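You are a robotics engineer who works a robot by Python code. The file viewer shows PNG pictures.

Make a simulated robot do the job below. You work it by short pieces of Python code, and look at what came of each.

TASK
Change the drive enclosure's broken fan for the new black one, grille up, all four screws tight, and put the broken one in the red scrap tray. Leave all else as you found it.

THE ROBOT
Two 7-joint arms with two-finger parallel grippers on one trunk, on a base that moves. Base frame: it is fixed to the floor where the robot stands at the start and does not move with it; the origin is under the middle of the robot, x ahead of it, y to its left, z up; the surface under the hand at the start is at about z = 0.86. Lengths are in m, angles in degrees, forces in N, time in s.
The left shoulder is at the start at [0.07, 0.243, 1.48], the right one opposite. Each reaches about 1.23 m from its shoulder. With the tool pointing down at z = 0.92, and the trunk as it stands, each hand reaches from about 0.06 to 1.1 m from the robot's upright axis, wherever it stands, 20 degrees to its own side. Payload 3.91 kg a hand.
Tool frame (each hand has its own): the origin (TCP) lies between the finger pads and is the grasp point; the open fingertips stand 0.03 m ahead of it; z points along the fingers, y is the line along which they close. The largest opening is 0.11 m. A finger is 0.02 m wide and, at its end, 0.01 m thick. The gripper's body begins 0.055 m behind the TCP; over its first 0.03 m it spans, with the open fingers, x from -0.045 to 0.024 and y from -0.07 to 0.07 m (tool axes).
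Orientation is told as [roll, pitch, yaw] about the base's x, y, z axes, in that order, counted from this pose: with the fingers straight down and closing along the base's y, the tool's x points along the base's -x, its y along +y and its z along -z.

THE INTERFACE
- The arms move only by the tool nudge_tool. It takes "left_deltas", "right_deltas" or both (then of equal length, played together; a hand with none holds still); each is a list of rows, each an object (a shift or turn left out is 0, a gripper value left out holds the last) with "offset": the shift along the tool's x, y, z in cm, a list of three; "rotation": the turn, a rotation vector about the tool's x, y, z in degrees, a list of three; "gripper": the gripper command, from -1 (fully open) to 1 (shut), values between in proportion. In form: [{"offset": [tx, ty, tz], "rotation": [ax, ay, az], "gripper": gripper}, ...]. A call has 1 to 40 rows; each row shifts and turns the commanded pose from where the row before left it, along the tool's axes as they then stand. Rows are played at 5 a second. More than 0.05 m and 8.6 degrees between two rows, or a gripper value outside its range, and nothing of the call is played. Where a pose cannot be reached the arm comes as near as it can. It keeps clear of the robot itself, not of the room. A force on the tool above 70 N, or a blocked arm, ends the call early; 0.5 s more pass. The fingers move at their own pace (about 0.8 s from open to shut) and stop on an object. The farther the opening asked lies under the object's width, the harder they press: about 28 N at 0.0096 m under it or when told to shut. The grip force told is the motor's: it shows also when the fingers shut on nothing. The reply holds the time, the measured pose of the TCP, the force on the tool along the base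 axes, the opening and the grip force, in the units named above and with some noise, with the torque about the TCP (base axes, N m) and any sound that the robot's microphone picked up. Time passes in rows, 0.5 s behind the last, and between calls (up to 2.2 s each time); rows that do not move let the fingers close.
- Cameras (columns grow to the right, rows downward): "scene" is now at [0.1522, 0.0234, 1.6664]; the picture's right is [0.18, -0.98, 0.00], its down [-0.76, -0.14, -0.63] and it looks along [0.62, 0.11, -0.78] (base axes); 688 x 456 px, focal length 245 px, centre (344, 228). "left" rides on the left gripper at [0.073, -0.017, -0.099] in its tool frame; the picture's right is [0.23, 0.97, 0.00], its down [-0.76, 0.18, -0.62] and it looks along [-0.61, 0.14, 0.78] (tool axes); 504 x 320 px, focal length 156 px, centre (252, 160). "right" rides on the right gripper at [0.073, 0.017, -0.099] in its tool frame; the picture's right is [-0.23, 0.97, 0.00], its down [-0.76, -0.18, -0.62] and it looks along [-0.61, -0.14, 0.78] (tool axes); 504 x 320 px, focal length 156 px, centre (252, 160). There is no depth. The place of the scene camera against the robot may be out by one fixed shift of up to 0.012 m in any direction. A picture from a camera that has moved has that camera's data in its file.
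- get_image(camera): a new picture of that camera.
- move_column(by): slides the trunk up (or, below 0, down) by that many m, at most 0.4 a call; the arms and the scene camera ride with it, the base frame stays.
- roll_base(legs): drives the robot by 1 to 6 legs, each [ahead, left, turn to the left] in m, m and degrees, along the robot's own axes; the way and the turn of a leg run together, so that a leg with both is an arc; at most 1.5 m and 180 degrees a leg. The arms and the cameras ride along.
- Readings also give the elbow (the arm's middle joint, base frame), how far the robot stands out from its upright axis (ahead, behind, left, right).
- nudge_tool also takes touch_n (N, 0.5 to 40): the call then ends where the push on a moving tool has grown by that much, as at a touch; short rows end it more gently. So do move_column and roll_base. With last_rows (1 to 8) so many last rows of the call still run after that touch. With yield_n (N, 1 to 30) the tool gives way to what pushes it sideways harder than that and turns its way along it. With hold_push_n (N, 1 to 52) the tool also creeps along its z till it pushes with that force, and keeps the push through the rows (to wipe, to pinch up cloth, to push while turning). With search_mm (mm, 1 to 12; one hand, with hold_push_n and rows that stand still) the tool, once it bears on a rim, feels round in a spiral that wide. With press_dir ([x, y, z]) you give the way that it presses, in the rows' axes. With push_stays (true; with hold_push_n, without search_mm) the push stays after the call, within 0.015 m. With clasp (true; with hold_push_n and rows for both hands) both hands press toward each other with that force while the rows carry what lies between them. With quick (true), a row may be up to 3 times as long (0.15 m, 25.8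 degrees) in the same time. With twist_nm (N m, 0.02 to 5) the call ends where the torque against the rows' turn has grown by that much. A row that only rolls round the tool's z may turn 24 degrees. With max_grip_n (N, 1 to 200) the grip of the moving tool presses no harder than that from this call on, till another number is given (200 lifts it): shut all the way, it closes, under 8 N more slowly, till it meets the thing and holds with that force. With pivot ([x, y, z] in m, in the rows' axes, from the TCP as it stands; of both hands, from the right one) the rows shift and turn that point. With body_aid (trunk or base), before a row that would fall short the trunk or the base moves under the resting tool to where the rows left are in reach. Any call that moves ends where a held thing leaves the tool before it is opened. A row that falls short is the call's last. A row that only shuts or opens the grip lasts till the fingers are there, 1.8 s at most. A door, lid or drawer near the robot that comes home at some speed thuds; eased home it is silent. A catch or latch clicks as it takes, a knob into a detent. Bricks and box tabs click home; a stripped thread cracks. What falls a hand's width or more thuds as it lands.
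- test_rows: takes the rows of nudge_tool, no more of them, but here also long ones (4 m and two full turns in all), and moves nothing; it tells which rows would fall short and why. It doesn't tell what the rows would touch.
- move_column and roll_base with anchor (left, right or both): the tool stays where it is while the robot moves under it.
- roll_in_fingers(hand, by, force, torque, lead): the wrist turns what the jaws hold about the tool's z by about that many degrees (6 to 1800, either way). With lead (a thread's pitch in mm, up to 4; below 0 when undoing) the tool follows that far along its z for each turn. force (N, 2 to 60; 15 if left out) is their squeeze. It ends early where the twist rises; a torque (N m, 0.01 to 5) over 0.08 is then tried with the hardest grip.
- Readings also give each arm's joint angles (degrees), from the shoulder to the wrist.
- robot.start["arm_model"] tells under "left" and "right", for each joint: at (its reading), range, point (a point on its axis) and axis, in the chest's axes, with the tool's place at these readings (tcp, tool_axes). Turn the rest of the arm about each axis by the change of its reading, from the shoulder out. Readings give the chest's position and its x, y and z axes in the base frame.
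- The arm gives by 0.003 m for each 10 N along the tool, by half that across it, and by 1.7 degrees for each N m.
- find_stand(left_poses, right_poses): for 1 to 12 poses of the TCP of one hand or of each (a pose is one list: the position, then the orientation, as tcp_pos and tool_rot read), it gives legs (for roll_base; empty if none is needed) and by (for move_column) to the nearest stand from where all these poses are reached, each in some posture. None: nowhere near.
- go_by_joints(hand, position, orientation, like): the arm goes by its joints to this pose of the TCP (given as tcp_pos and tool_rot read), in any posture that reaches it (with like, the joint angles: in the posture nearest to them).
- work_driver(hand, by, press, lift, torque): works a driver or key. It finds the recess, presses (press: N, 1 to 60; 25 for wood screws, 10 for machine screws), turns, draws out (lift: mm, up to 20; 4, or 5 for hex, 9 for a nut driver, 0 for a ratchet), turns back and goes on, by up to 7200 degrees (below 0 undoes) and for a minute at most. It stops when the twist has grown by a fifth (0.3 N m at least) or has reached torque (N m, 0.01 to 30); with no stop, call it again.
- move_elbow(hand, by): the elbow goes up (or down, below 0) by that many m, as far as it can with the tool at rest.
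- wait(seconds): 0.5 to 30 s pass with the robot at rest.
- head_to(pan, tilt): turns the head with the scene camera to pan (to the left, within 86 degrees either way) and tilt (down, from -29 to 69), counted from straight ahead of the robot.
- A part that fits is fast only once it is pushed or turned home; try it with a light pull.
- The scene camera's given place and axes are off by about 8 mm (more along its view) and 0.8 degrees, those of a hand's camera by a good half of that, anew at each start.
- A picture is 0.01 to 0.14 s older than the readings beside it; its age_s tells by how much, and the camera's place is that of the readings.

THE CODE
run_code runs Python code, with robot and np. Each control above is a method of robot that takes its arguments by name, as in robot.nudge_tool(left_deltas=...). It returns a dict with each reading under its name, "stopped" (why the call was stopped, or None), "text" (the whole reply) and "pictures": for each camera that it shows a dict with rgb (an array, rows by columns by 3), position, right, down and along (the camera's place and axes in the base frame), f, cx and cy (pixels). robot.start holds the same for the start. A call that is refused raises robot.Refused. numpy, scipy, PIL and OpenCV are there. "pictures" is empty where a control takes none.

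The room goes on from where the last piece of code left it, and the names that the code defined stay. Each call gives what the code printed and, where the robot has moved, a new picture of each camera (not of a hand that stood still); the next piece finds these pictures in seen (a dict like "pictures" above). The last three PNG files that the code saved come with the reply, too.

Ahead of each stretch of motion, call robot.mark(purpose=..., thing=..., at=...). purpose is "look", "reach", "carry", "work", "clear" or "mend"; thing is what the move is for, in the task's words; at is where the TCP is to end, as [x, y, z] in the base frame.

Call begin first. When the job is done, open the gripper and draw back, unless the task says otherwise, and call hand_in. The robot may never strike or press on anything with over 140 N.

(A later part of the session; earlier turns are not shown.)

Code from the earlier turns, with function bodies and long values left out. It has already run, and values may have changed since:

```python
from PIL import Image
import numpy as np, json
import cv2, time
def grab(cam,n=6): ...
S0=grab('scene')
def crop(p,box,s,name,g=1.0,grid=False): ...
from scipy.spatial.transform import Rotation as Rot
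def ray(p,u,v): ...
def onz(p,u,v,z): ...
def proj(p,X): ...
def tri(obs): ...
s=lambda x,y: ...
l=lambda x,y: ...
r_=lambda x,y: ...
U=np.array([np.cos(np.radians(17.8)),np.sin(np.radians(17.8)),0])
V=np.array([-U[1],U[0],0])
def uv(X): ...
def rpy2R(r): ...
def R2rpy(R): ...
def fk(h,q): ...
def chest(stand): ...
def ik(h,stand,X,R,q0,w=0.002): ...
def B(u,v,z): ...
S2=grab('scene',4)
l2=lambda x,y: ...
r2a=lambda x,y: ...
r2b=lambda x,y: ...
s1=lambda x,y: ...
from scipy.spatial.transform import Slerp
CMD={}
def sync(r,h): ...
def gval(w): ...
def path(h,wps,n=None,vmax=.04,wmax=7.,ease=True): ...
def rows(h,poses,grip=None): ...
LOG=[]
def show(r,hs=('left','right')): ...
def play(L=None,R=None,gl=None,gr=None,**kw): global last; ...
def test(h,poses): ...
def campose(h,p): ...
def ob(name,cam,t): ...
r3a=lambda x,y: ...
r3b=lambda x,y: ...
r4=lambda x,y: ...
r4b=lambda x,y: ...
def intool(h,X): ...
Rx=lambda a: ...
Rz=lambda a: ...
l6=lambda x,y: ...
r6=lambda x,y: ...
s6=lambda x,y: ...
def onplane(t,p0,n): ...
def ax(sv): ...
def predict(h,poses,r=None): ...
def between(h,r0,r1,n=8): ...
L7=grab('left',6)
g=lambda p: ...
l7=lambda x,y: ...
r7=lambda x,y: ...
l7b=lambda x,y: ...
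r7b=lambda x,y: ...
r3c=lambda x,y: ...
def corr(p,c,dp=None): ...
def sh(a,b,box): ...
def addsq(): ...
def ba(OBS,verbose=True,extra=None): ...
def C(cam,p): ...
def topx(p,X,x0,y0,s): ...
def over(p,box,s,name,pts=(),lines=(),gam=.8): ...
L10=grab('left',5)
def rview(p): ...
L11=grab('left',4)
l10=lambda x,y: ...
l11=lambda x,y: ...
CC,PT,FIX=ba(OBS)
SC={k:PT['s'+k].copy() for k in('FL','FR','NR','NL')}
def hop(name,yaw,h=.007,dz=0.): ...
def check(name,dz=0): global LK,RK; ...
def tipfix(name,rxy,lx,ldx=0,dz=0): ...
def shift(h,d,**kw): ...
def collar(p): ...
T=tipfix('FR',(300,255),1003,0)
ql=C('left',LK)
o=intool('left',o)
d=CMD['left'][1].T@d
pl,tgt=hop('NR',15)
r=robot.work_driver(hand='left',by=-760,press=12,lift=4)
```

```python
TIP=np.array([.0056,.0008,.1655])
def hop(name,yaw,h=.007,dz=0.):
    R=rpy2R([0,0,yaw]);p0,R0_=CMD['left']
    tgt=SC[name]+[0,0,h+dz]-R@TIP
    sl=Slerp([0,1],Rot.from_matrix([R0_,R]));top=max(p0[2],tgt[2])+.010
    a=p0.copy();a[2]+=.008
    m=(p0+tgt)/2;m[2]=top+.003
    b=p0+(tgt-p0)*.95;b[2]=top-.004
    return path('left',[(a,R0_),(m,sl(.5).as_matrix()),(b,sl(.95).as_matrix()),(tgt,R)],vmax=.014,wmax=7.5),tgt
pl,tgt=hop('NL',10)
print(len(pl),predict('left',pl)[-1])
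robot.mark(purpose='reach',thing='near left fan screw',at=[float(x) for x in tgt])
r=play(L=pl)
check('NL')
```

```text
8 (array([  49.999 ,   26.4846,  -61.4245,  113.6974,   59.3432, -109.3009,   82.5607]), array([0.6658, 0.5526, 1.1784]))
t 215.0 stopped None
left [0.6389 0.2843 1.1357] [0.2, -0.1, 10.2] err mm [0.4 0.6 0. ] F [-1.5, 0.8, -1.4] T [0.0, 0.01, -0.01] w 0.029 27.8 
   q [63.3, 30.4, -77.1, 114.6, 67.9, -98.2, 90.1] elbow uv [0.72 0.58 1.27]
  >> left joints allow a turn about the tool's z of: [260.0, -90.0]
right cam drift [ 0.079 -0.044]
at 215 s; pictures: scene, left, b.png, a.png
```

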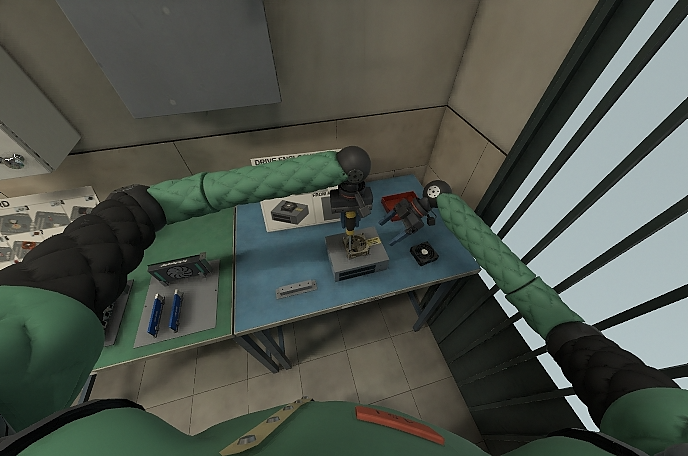

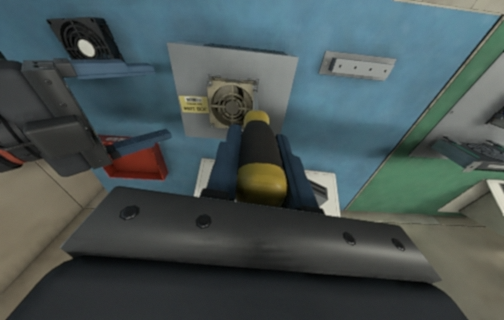

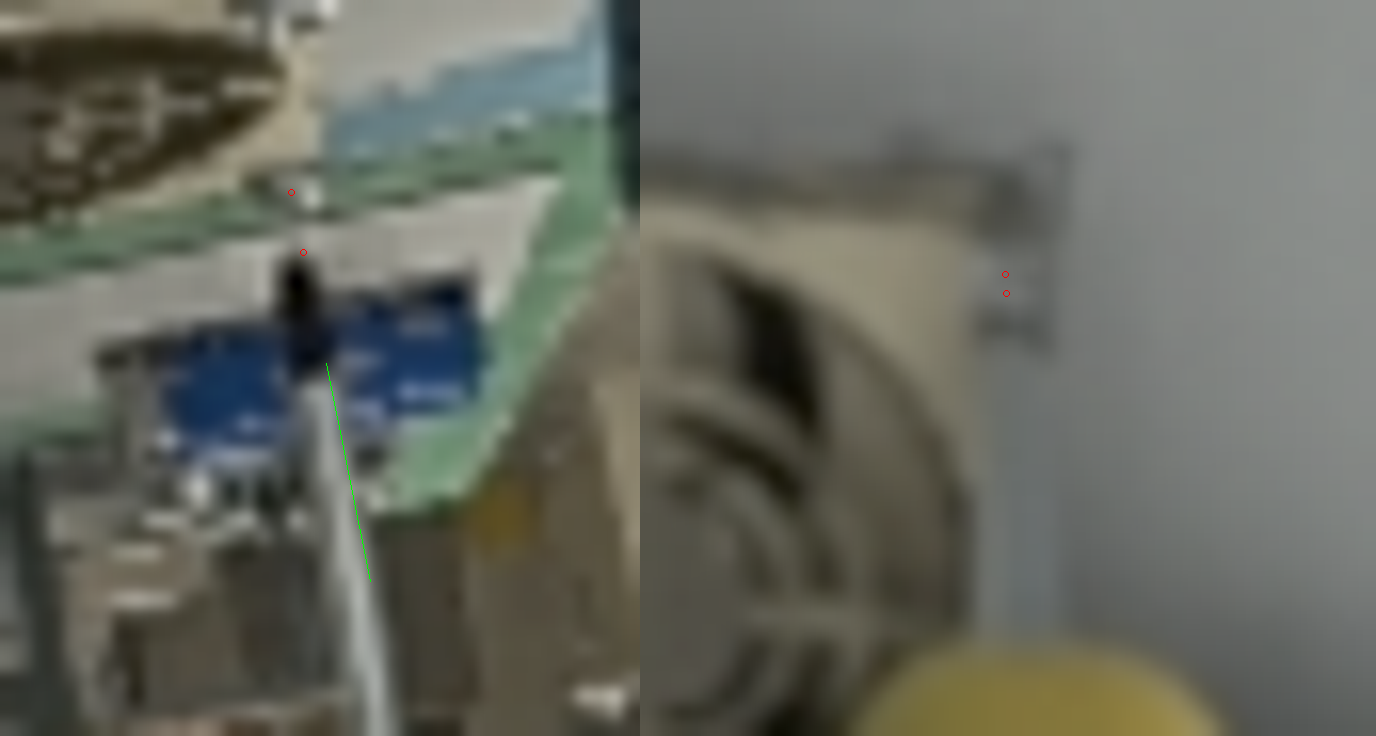

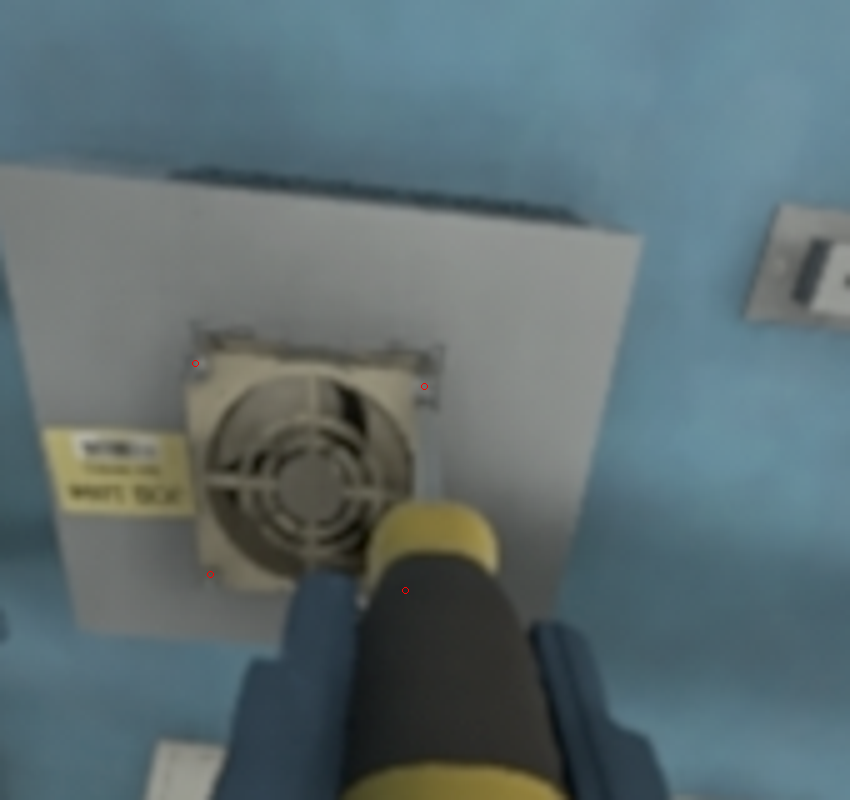

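```python
L12=LK
robot.mark(purpose='work',thing='near left fan screw',at=[.639,.284,1.13])
r=robot.work_driver(hand='left',by=-760,press=12,lift=4);last=r;LOG.append(r)
show(r,['left']);sync(r,'left')
check('NL');print(collar(LK))
crop(L12,(310,42,404,90),12,'a.png',.9)
```

```text
t 269.7 stopped None
left [0.6316 0.2834 1.1342] [0.4, -2.4, 58.4] err mm [-6.9 -0.3 -1.5] F [0.6, 0.0, -1.1] T [-0.02, 0.01, -0.03] w 0.029 27.9 
   q [45.4, 22.9, -56.6, 115.3, 53.1, -116.9, 129.6] elbow uv [0.64 0.53 1.14]
  >> turned: -645.0
right cam drift [ 0.342 -0.075]
(110.81, 256.05)
at 270 s; pictures: scene, left, b.png, a.png
```

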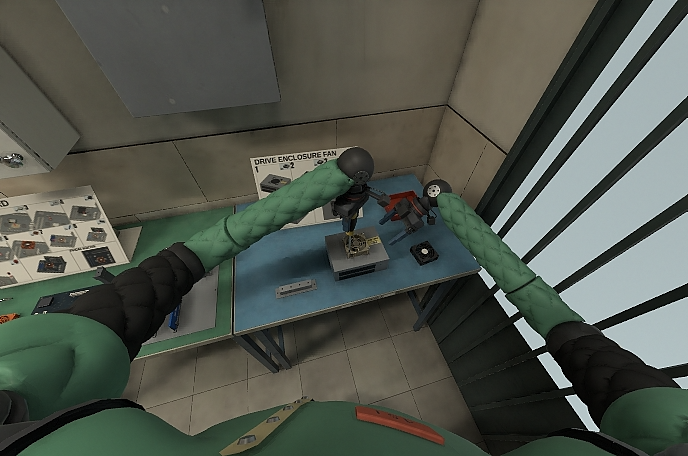

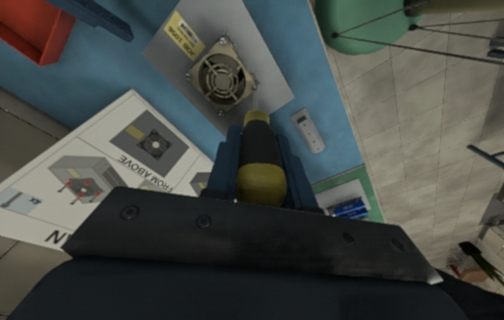

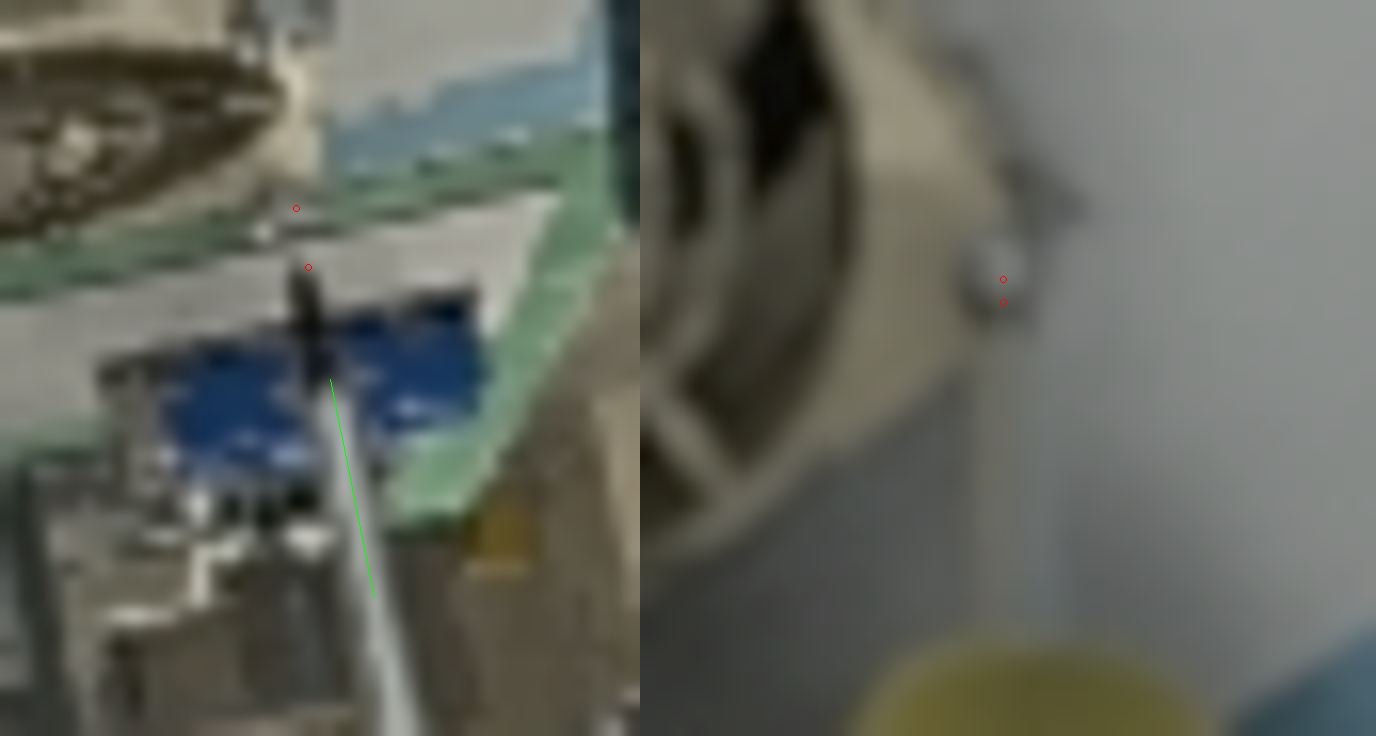

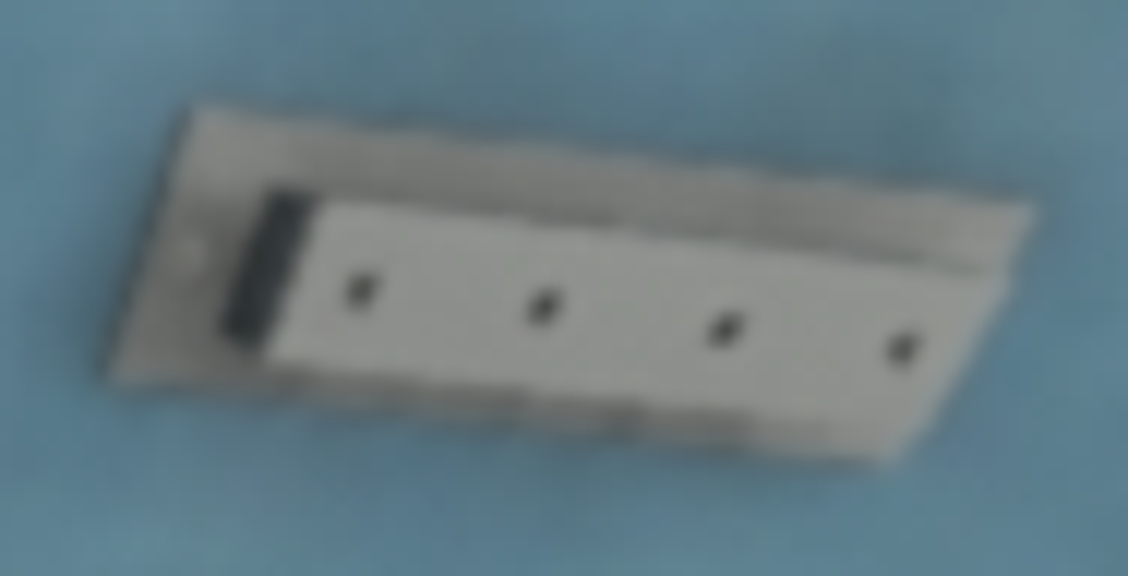

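```python
l12=lambda x,y:(L12,310+x/12,42+y/12)
for n,xy in dict(h4=(362,291),h3=(544,307),h2=(727,329),h1=(903,349)).items(): ob(n,'left',l12(*xy))
for n,xy in dict(h4=(803,76),h3=(891,57),h2=(991,37)).items(): ob(n,'left',l6(*xy))
ob('h1','right',r4b(657,50))
RS=rpy2R([0,0,107.8])
p0,R0_=CMD['left']
PARK=np.array([.62,.68,1.16])
pl=path('left',[(p0+[0,.004,.02],R0_),([.625,.45,1.17],rpy2R([0,0,35])),(PARK,rpy2R([0,0,10]))],vmax=.04)
CMD['right']=[np.array([.7117,.1406,1.0101]),rpy2R([.4,-45.2,107.3])]
tgt=SC['NR']+[0,0,.043]
pr=[tuple(CMD['right'])]*4+path('right',[((CMD['right'][0]+tgt)/2+[0,0,.01],Rz(17.8)@Rx(22)@rpy2R([0,0,90])),(tgt,RS)],wmax=6.5)
print(len(pl),len(pr),predict('right',pr)[-1])
robot.mark(purpose='reach',thing='near right fan screw',at=[float(x) for x in tgt])
n=max(len(pl),len(pr))
r=play(L=pl,R=pr,gr=[None]*4+list(np.linspace(gval(.085),gval(.022),n-6))+[None]*2)
```

```text
13 13 (array([  38.8357,   29.0995,  -58.119 ,  107.6028,   48.3823, -102.6582,  -46.7265]), array([ 0.3121, -0.3124,  1.1108]))
t 273.5 stopped None
left [0.6218 0.6792 1.1581] [0.0, 0.1, 10.0] err mm [ 1.8 -0.8 -1.9] F [0.2, 0.7, -0.8] T [0.01, -0.02, 0.02] w 0.029 28.2 
   q [56.3, 70.9, -66.2, 121.2, 76.3, -88.2, 58.0] elbow uv [0.55 0.9  1.38]
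right [0.6543 0.2152 1.0067] [-0.3, 0.1, 107.8] err mm [-0.8 -0.4  0.6] F [0.1, -0.5, -0.7] T [-0.01, -0.02, -0.03] w 0.0223 0.1 
   q [38.1, 30.3, -57.5, 109.5, 48.3, -102.6, -46.5] elbow uv [ 0.3  -0.31  1.11]
  >> left joints allow a turn about the tool's z of: [230.0, -110.0]
  >> right joints allow a turn about the tool's z of: [230.0, -140.0]
at 274 s; pictures: scene, right, left
```

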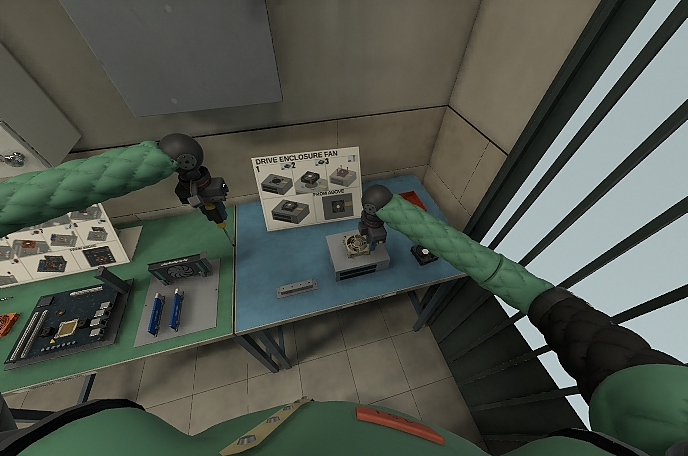

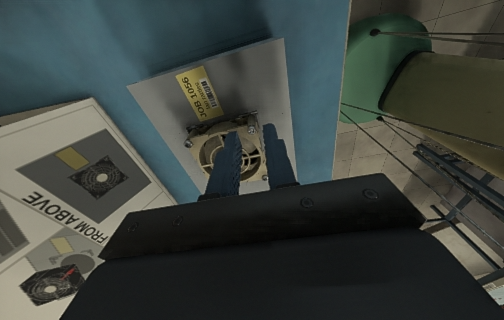

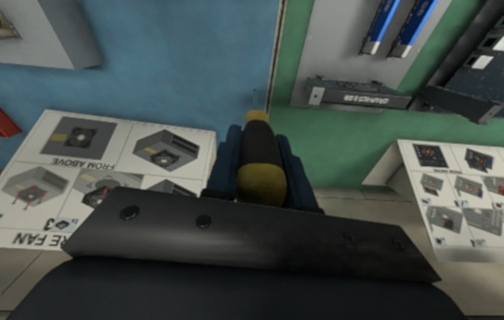

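```python
R13=grab('right',6)
def T2W(h,x): return CMD[h][0]+CMD[h][1]@np.array(x)
# fixed camera in the tool frame
CAMT=dict(position=np.array([.0737,.018,-.0988]),along=np.array([-.6055,-.1418,.7831]),right=np.array([-.2271,.9739,.0007]),f=155.5,cx=252.,cy=160.)
CAMT['down']=np.cross(CAMT['along'],CAMT['right'])
def toolcam(p):
    q=corr(CAMT,CC['right']);q['rgb']=p['rgb'];q['fl']=p['fl'];return q
q=toolcam(R13);w=last['right_grip_width']/2
print(q['position'])
ln=[([sx*.009,sy*w,.029],[sx*.009,sy*w,0.0]) for sx in(-1,1) for sy in(-1,1)]+[([-.009,sy*w,.029],[.009,sy*w,.029]) for sy in(-1,1)]
over(q,(215,105,295,185),13,'a.png',pts=[[0,0,.029],[0,0,.042]],lines=ln,gam=.6)
over(C('right',R13),(165,55,295,195),7,'b.png',pts=list(SC.values()),gam=.7)
```

```text
[ 0.0718  0.0183 -0.0994]
at 274 s; pictures: a.png, b.png
```

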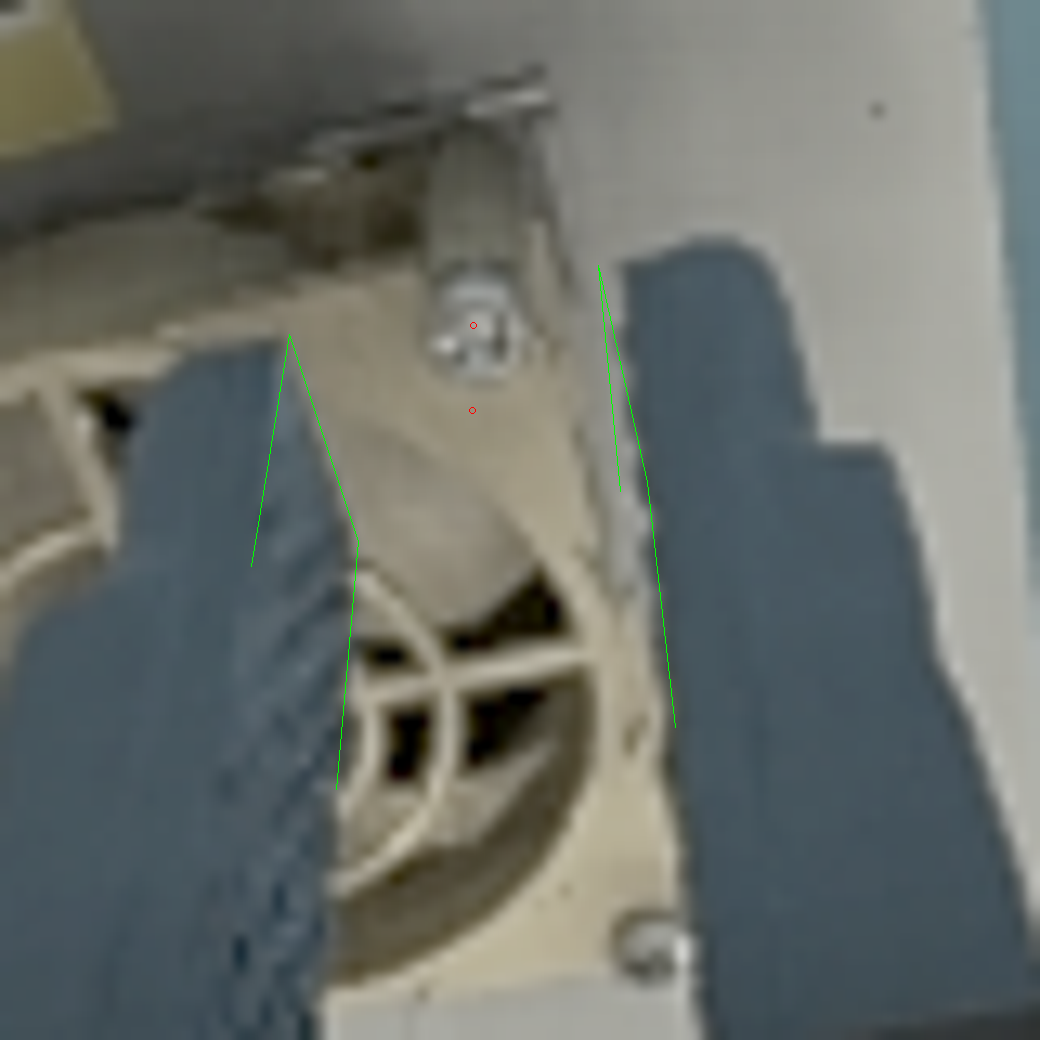

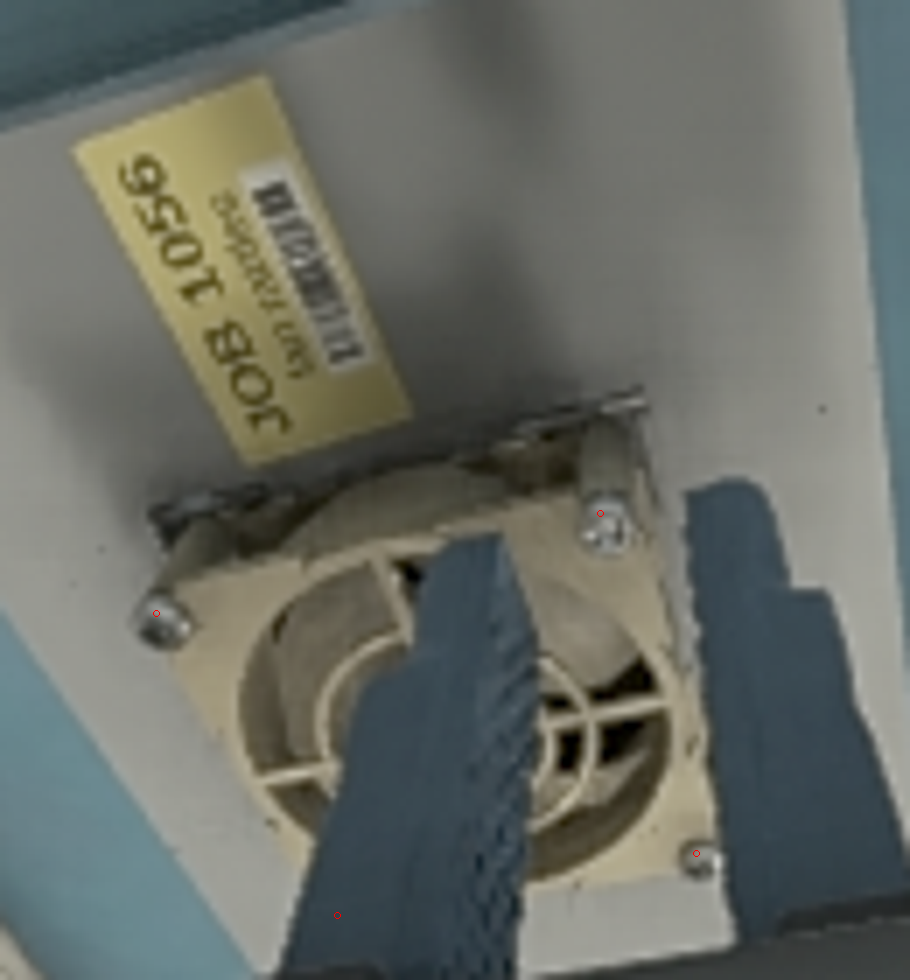

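```python
sync(last,'right');p,R=CMD['right']
p1=p+R@np.array([-.001,.0001,0])
zs=[1.002,.997,.994]+list(np.arange(.9933,.9865,-.0007))
poses=[(np.array([p1[0],p1[1],z]),RS) for z in zs]
poses.append((poses[-1][0]+[0,0,.001],RS))
r=play(R=poses,gr=gval(.017),touch_n=2.0,last_rows=1)
sync(r,'right')
```

```text
t 276.7 stopped None
right [0.6549 0.2168 0.9893] [-0.2, 0.2, 107.8] err mm [1.  0.7 1.3] F [-0.4, 0.2, -0.7] T [-0.01, 0.01, 0.01] w 0.0172 0.0 
   q [37.5, 30.1, -58.2, 108.4, 47.4, -101.3, -46.9] elbow uv [ 0.3  -0.31  1.11]
  >> right joints allow a turn about the tool's z of: [240.0, -140.0]
  >> a touch in row 12; it went on from row 14
at 277 s; pictures: scene, right
```

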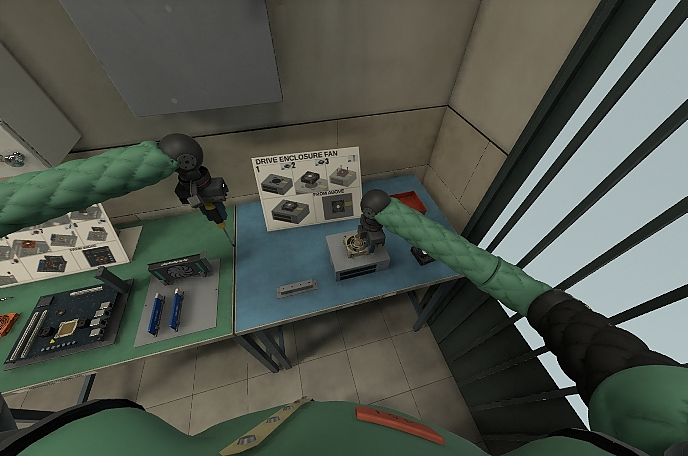

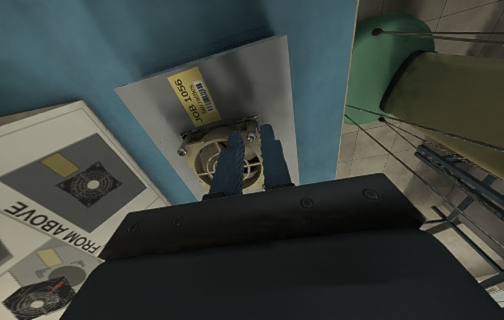

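```python
def fcheck(pts=([0,0,.026],),box=(222,108,286,176),s=14,n=5):
    global RK
    RK=grab('right',n);q=toolcam(RK);w=last['right_grip_width']/2
    ln=[([-.009,sy*w,.029],[.009,sy*w,.029]) for sy in(-1,1)]
    over(q,box,s,'a.png',pts=[np.array(x) for x in pts],lines=ln,gam=.6)
    return q
q=fcheck()
```

```text
at 277 s; pictures: a.png
```

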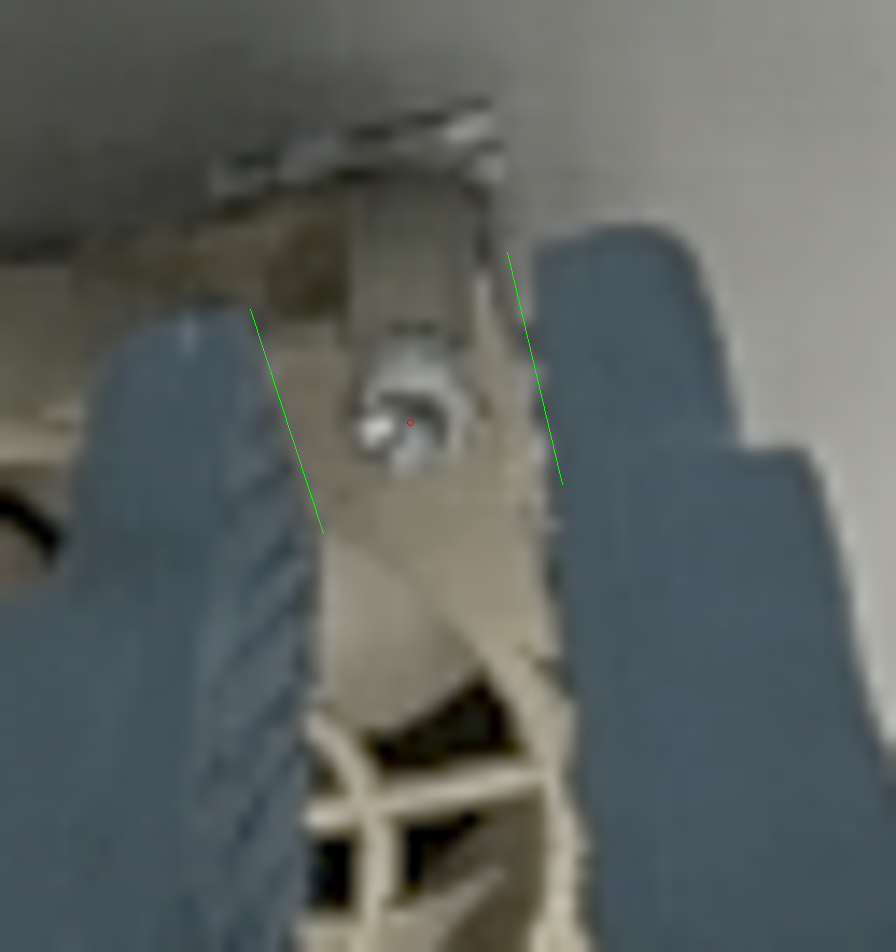

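```python
robot.mark(purpose='work',thing='near right fan screw',at=[.655,.216,.993])
r=robot.roll_in_fingers(hand='right',by=-1800,force=15,lead=-0.7);last=r;LOG.append(r)
show(r,['right']);sync(r,'right')
q=fcheck()
```

```text
t 332.5 stopped it has come off its thread and is still held
right [0.6546 0.2159 0.9981] [0.3, 0.1, -131.3] err mm [-0.3 -0.9  8.8] F [0.0, -0.4, -0.2] T [0.01, -0.03, 0.02] w 0.0082 13.0 
   q [58.8, 36.3, -84.3, 109.1, 61.2, -85.8, -156.0] elbow uv [ 0.37 -0.38  1.25]
  >> fingers rolled: -840.0
  >> strokes: 6
  >> stopped: it has come off its thread and is still held
at 332 s; pictures: scene, right, a.png
```

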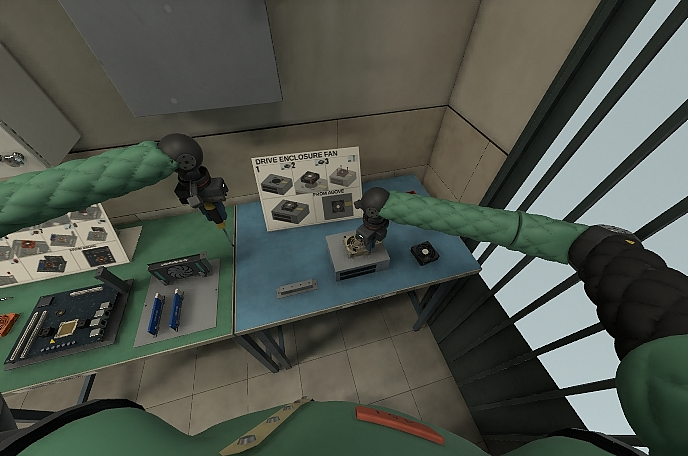

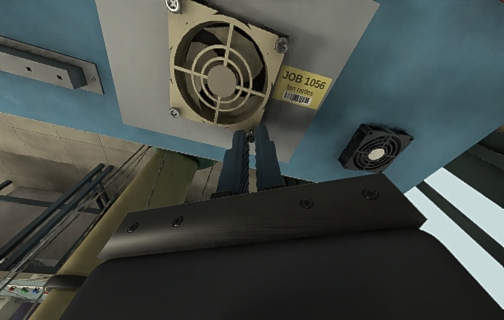

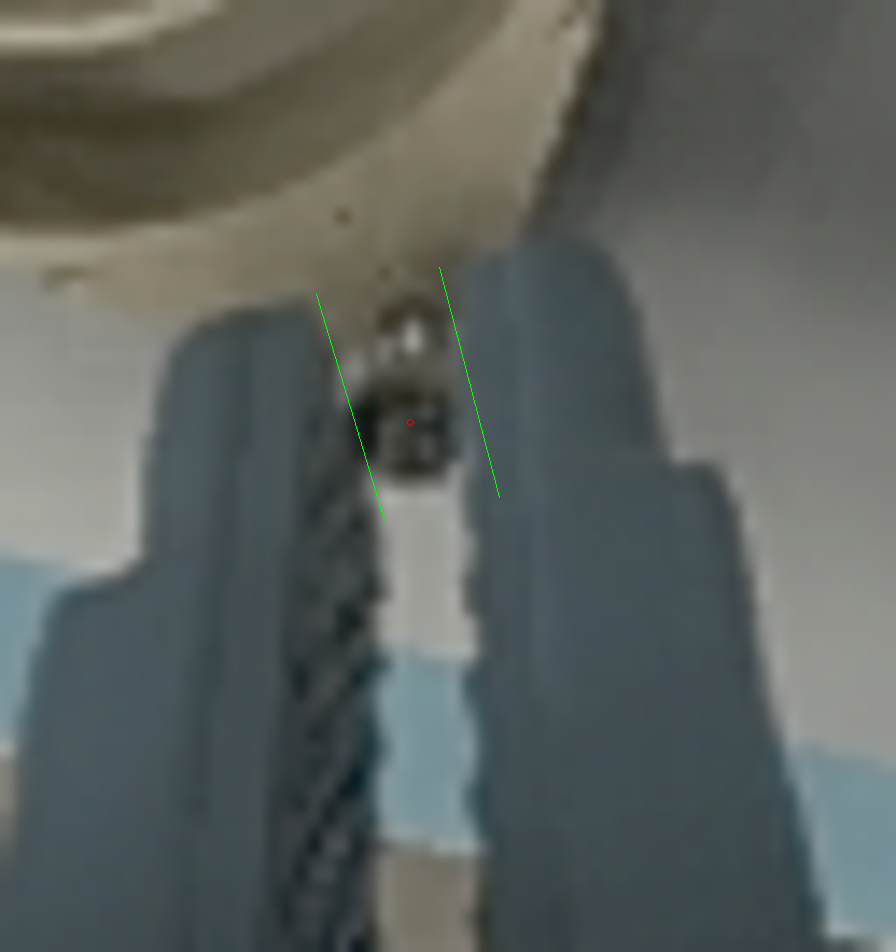

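```python
R14=RK
print(last['text'])
S14=grab('scene',2)
def wallgrid(p,v,name):
    # rectify the picture onto the plane V=v
    us=np.linspace(1.0,-.1,550);zs=np.linspace(1.7,.3,700)
    X=us[None,:,None]*U+v*V+zs[:,None,None]*np.array([0,0,1.]);px=proj(p,X).astype(np.float32)-.5
    ok=((X-p['position'])@p['along'])>0.02;px[~ok]=-10
    return cv2.remap(p['rgb'],px[...,0],px[...,1],cv2.INTER_LINEAR)
for v in(-.42,-.44,-.46,-.48,-.50):
    out=[]
    for p in(S0,S2):
        im=wallgrid(p,v,None).astype(float).mean(-1);row=im[170]
        e=np.where(np.abs(np.diff((row>120).astype(int)))>0)[0];out.append((1.0-e*.002).round(3))
    print(v,out)
Image.fromarray(np.hstack([wallgrid(S0,-.46,0),wallgrid(S2,-.46,0)])).save('a.png')
```

```text
t: 332.5
left_tcp_pos: [0.6215, 0.6793, 1.158]
left_tool_rot: [0.0, 0.1, 9.9]
left_ft_force: [-0.6, 0.1, -1.0]
left_torque: [-0.01, 0.03, 0.0]
left_grip_width: 0.029
left_grip_force: 28.3
left_joint angles: [56.2, 71.0, -66.1, 121.3, 76.3, -88.1, 58.0]
left_elbow: [0.2505, 1.0235, 1.3798]
right_tcp_pos: [0.6546, 0.2159, 0.9981]
right_tool_rot: [0.3, 0.1, -131.3]
right_ft_force: [0.0, -0.4, -0.2]
right_torque: [0.01, -0.03, 0.02]
right_grip_width: 0.0082
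right_grip_force: 13.0
right_joint angles: [58.8, 36.3, -84.3, 109.1, 61.2, -85.8, -156.0]
right_elbow: [0.4656, -0.253, 1.2467]
trunk travel left (down, up): [-0.927, 0.013]
robot x, y, heading: [-0.0004, 0.2802, 0.2]
stands out: [0.741, 0.27, 0.836, 0.611]
chest position: [0.0123, 0.2841, 1.4822]
chest axes: [[1.0, 0.002, -0.0084], [-0.002, 1.0, -0.0022], [0.0084, 0.0022, 1.0]]
head pan, tilt: [2.9, 49.9]
fingers rolled: -840.0
strokes: 6
stopped: it has come off its thread and is still held
-0.42 [array([0.618, 0.596, 0.562, 0.486, 0.458, 0.378, 0.354, 0.272, 0.25 , 0.166]), array([0.642, 0.61 , 0.584, 0.498, 0.476, 0.388])]
-0.44 [array([0.642, 0.618, 0.582, 0.504, 0.474, 0.39 , 0.364, 0.278, 0.256, 0.184]), array([0.656, 0.62 , 0.594, 0.506, 0.482, 0.392])]
-0.46 [array([0.664, 0.64 , 0.602, 0.52 , 0.488, 0.402, 0.374, 0.282, 0.26 , 0.202]), array([0.668, 0.632, 0.604, 0.514, 0.49 , 0.398])]
-0.48 [array([0.688, 0.662, 0.624, 0.538, 0.504, 0.412, 0.384, 0.288, 0.266, 0.22 ]), array([0.68 , 0.644, 0.616, 0.522, 0.498, 0.408])]
-0.5 [array([0.712, 0.684, 0.644, 0.554, 0.518, 0.424, 0.394, 0.294, 0.27 , 0.236]), array([0.692, 0.654, 0.626, 0.53 , 0.504, 0.422])]
at 332 s; pictures: a.png
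```

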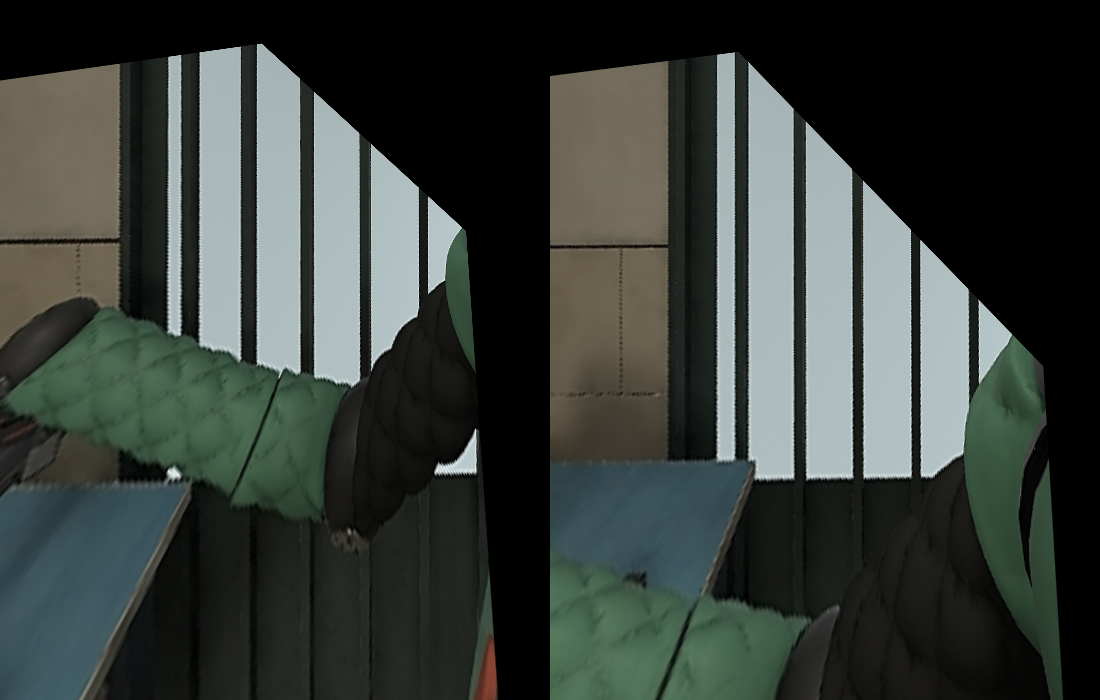

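```python
p,R=CMD['right']
robot.mark(purpose='carry',thing='near right fan screw to the screw stand',at=[.52,.51,.955])
zs=[.003,.008,.014,.02,.026,.032,.038,.043,.046]
poses=[(p+[0,0,z],rpy2R([0,0,228.7-8*(i+1)])) for i,z in enumerate(zs)]
r=play(R=poses)
y0=np.array(r['robot x, y, heading'])
r=robot.roll_base(legs=[[0,.13,0]],anchor='left');last=r;LOG.append(r)
sync(r,'right');show(r);print(r['robot x, y, heading'],r['stands out'])
q=fcheck(pts=([0,0,.026],[0,0,.058]),box=(222,95,286,163))
```

```text
t 334.8 stopped None
right [0.6541 0.2169 1.0439] [0.1, 0.2, 156.6] err mm [-0.5  1.  -0.2] F [-0.4, -1.4, -0.4] T [-0.01, 0.02, 0.01] w 0.0082 12.8 
   q [52.5, 35.2, -72.1, 111.6, 59.5, -95.5, -86.6] elbow uv [ 0.35 -0.37  1.21]
  >> right joints allow a turn about the tool's z of: [270.0, -90.0]
t 338.1 stopped None
left [0.6216 0.6774 1.1595] [0.0, 0.0, 9.9] err mm [ 1.6 -2.6 -0.5] F [0.1, -0.6, -0.8] T [0.0, -0.02, -0.04] w 0.029 27.9 
   q [57.6, 58.6, -67.5, 123.9, 72.8, -94.1, 71.1] elbow uv [0.65 0.94 1.33]
right [0.655  0.3437 1.0449] [0.1, 0.2, 156.7] err mm [0. 0. 0.] F [0.2, 0.5, 0.3] T [-0.06, 0.02, 0.01] w 0.0082 14.2 
   q [52.4, 35.3, -72.2, 111.6, 59.4, -95.4, -86.7] elbow uv [ 0.39 -0.25  1.21]
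[-0.0007, 0.4099, 0.2] [0.741, 0.27, 0.777, 0.612]
at 338 s; pictures: scene, right, a.png
```

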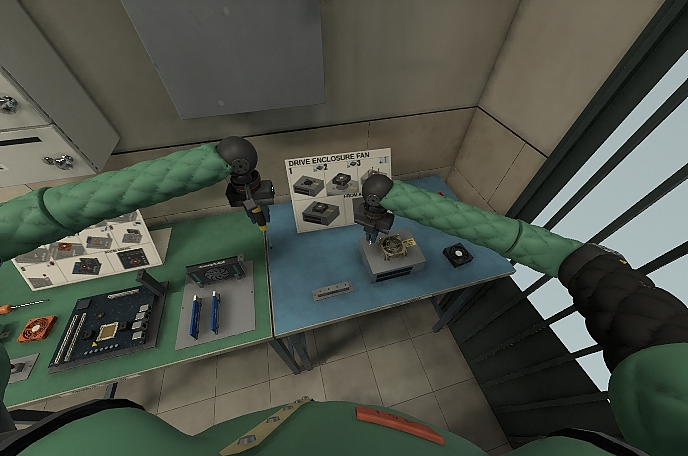

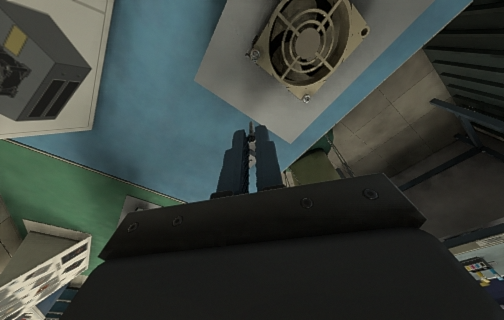

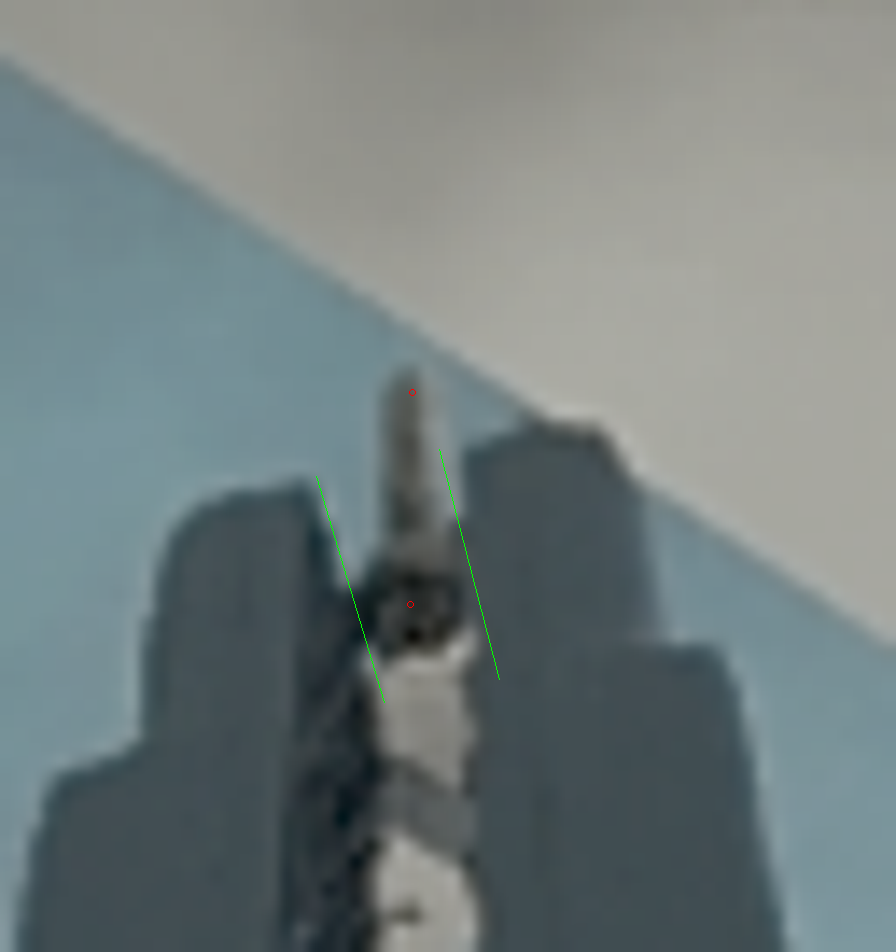

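```python
R15=RK
crop(R14,(0,25,110,105),10,'a.png',.8)
crop(R14,(150,0,345,135),6,'b.png',.8)
over(C('right',R15),(190,0,400,150),6,'c.png',pts=list(SC.values())+[PT['boxFL'],PT['hub']])
```

```text
at 338 s; pictures: a.png, b.png, c.png
```

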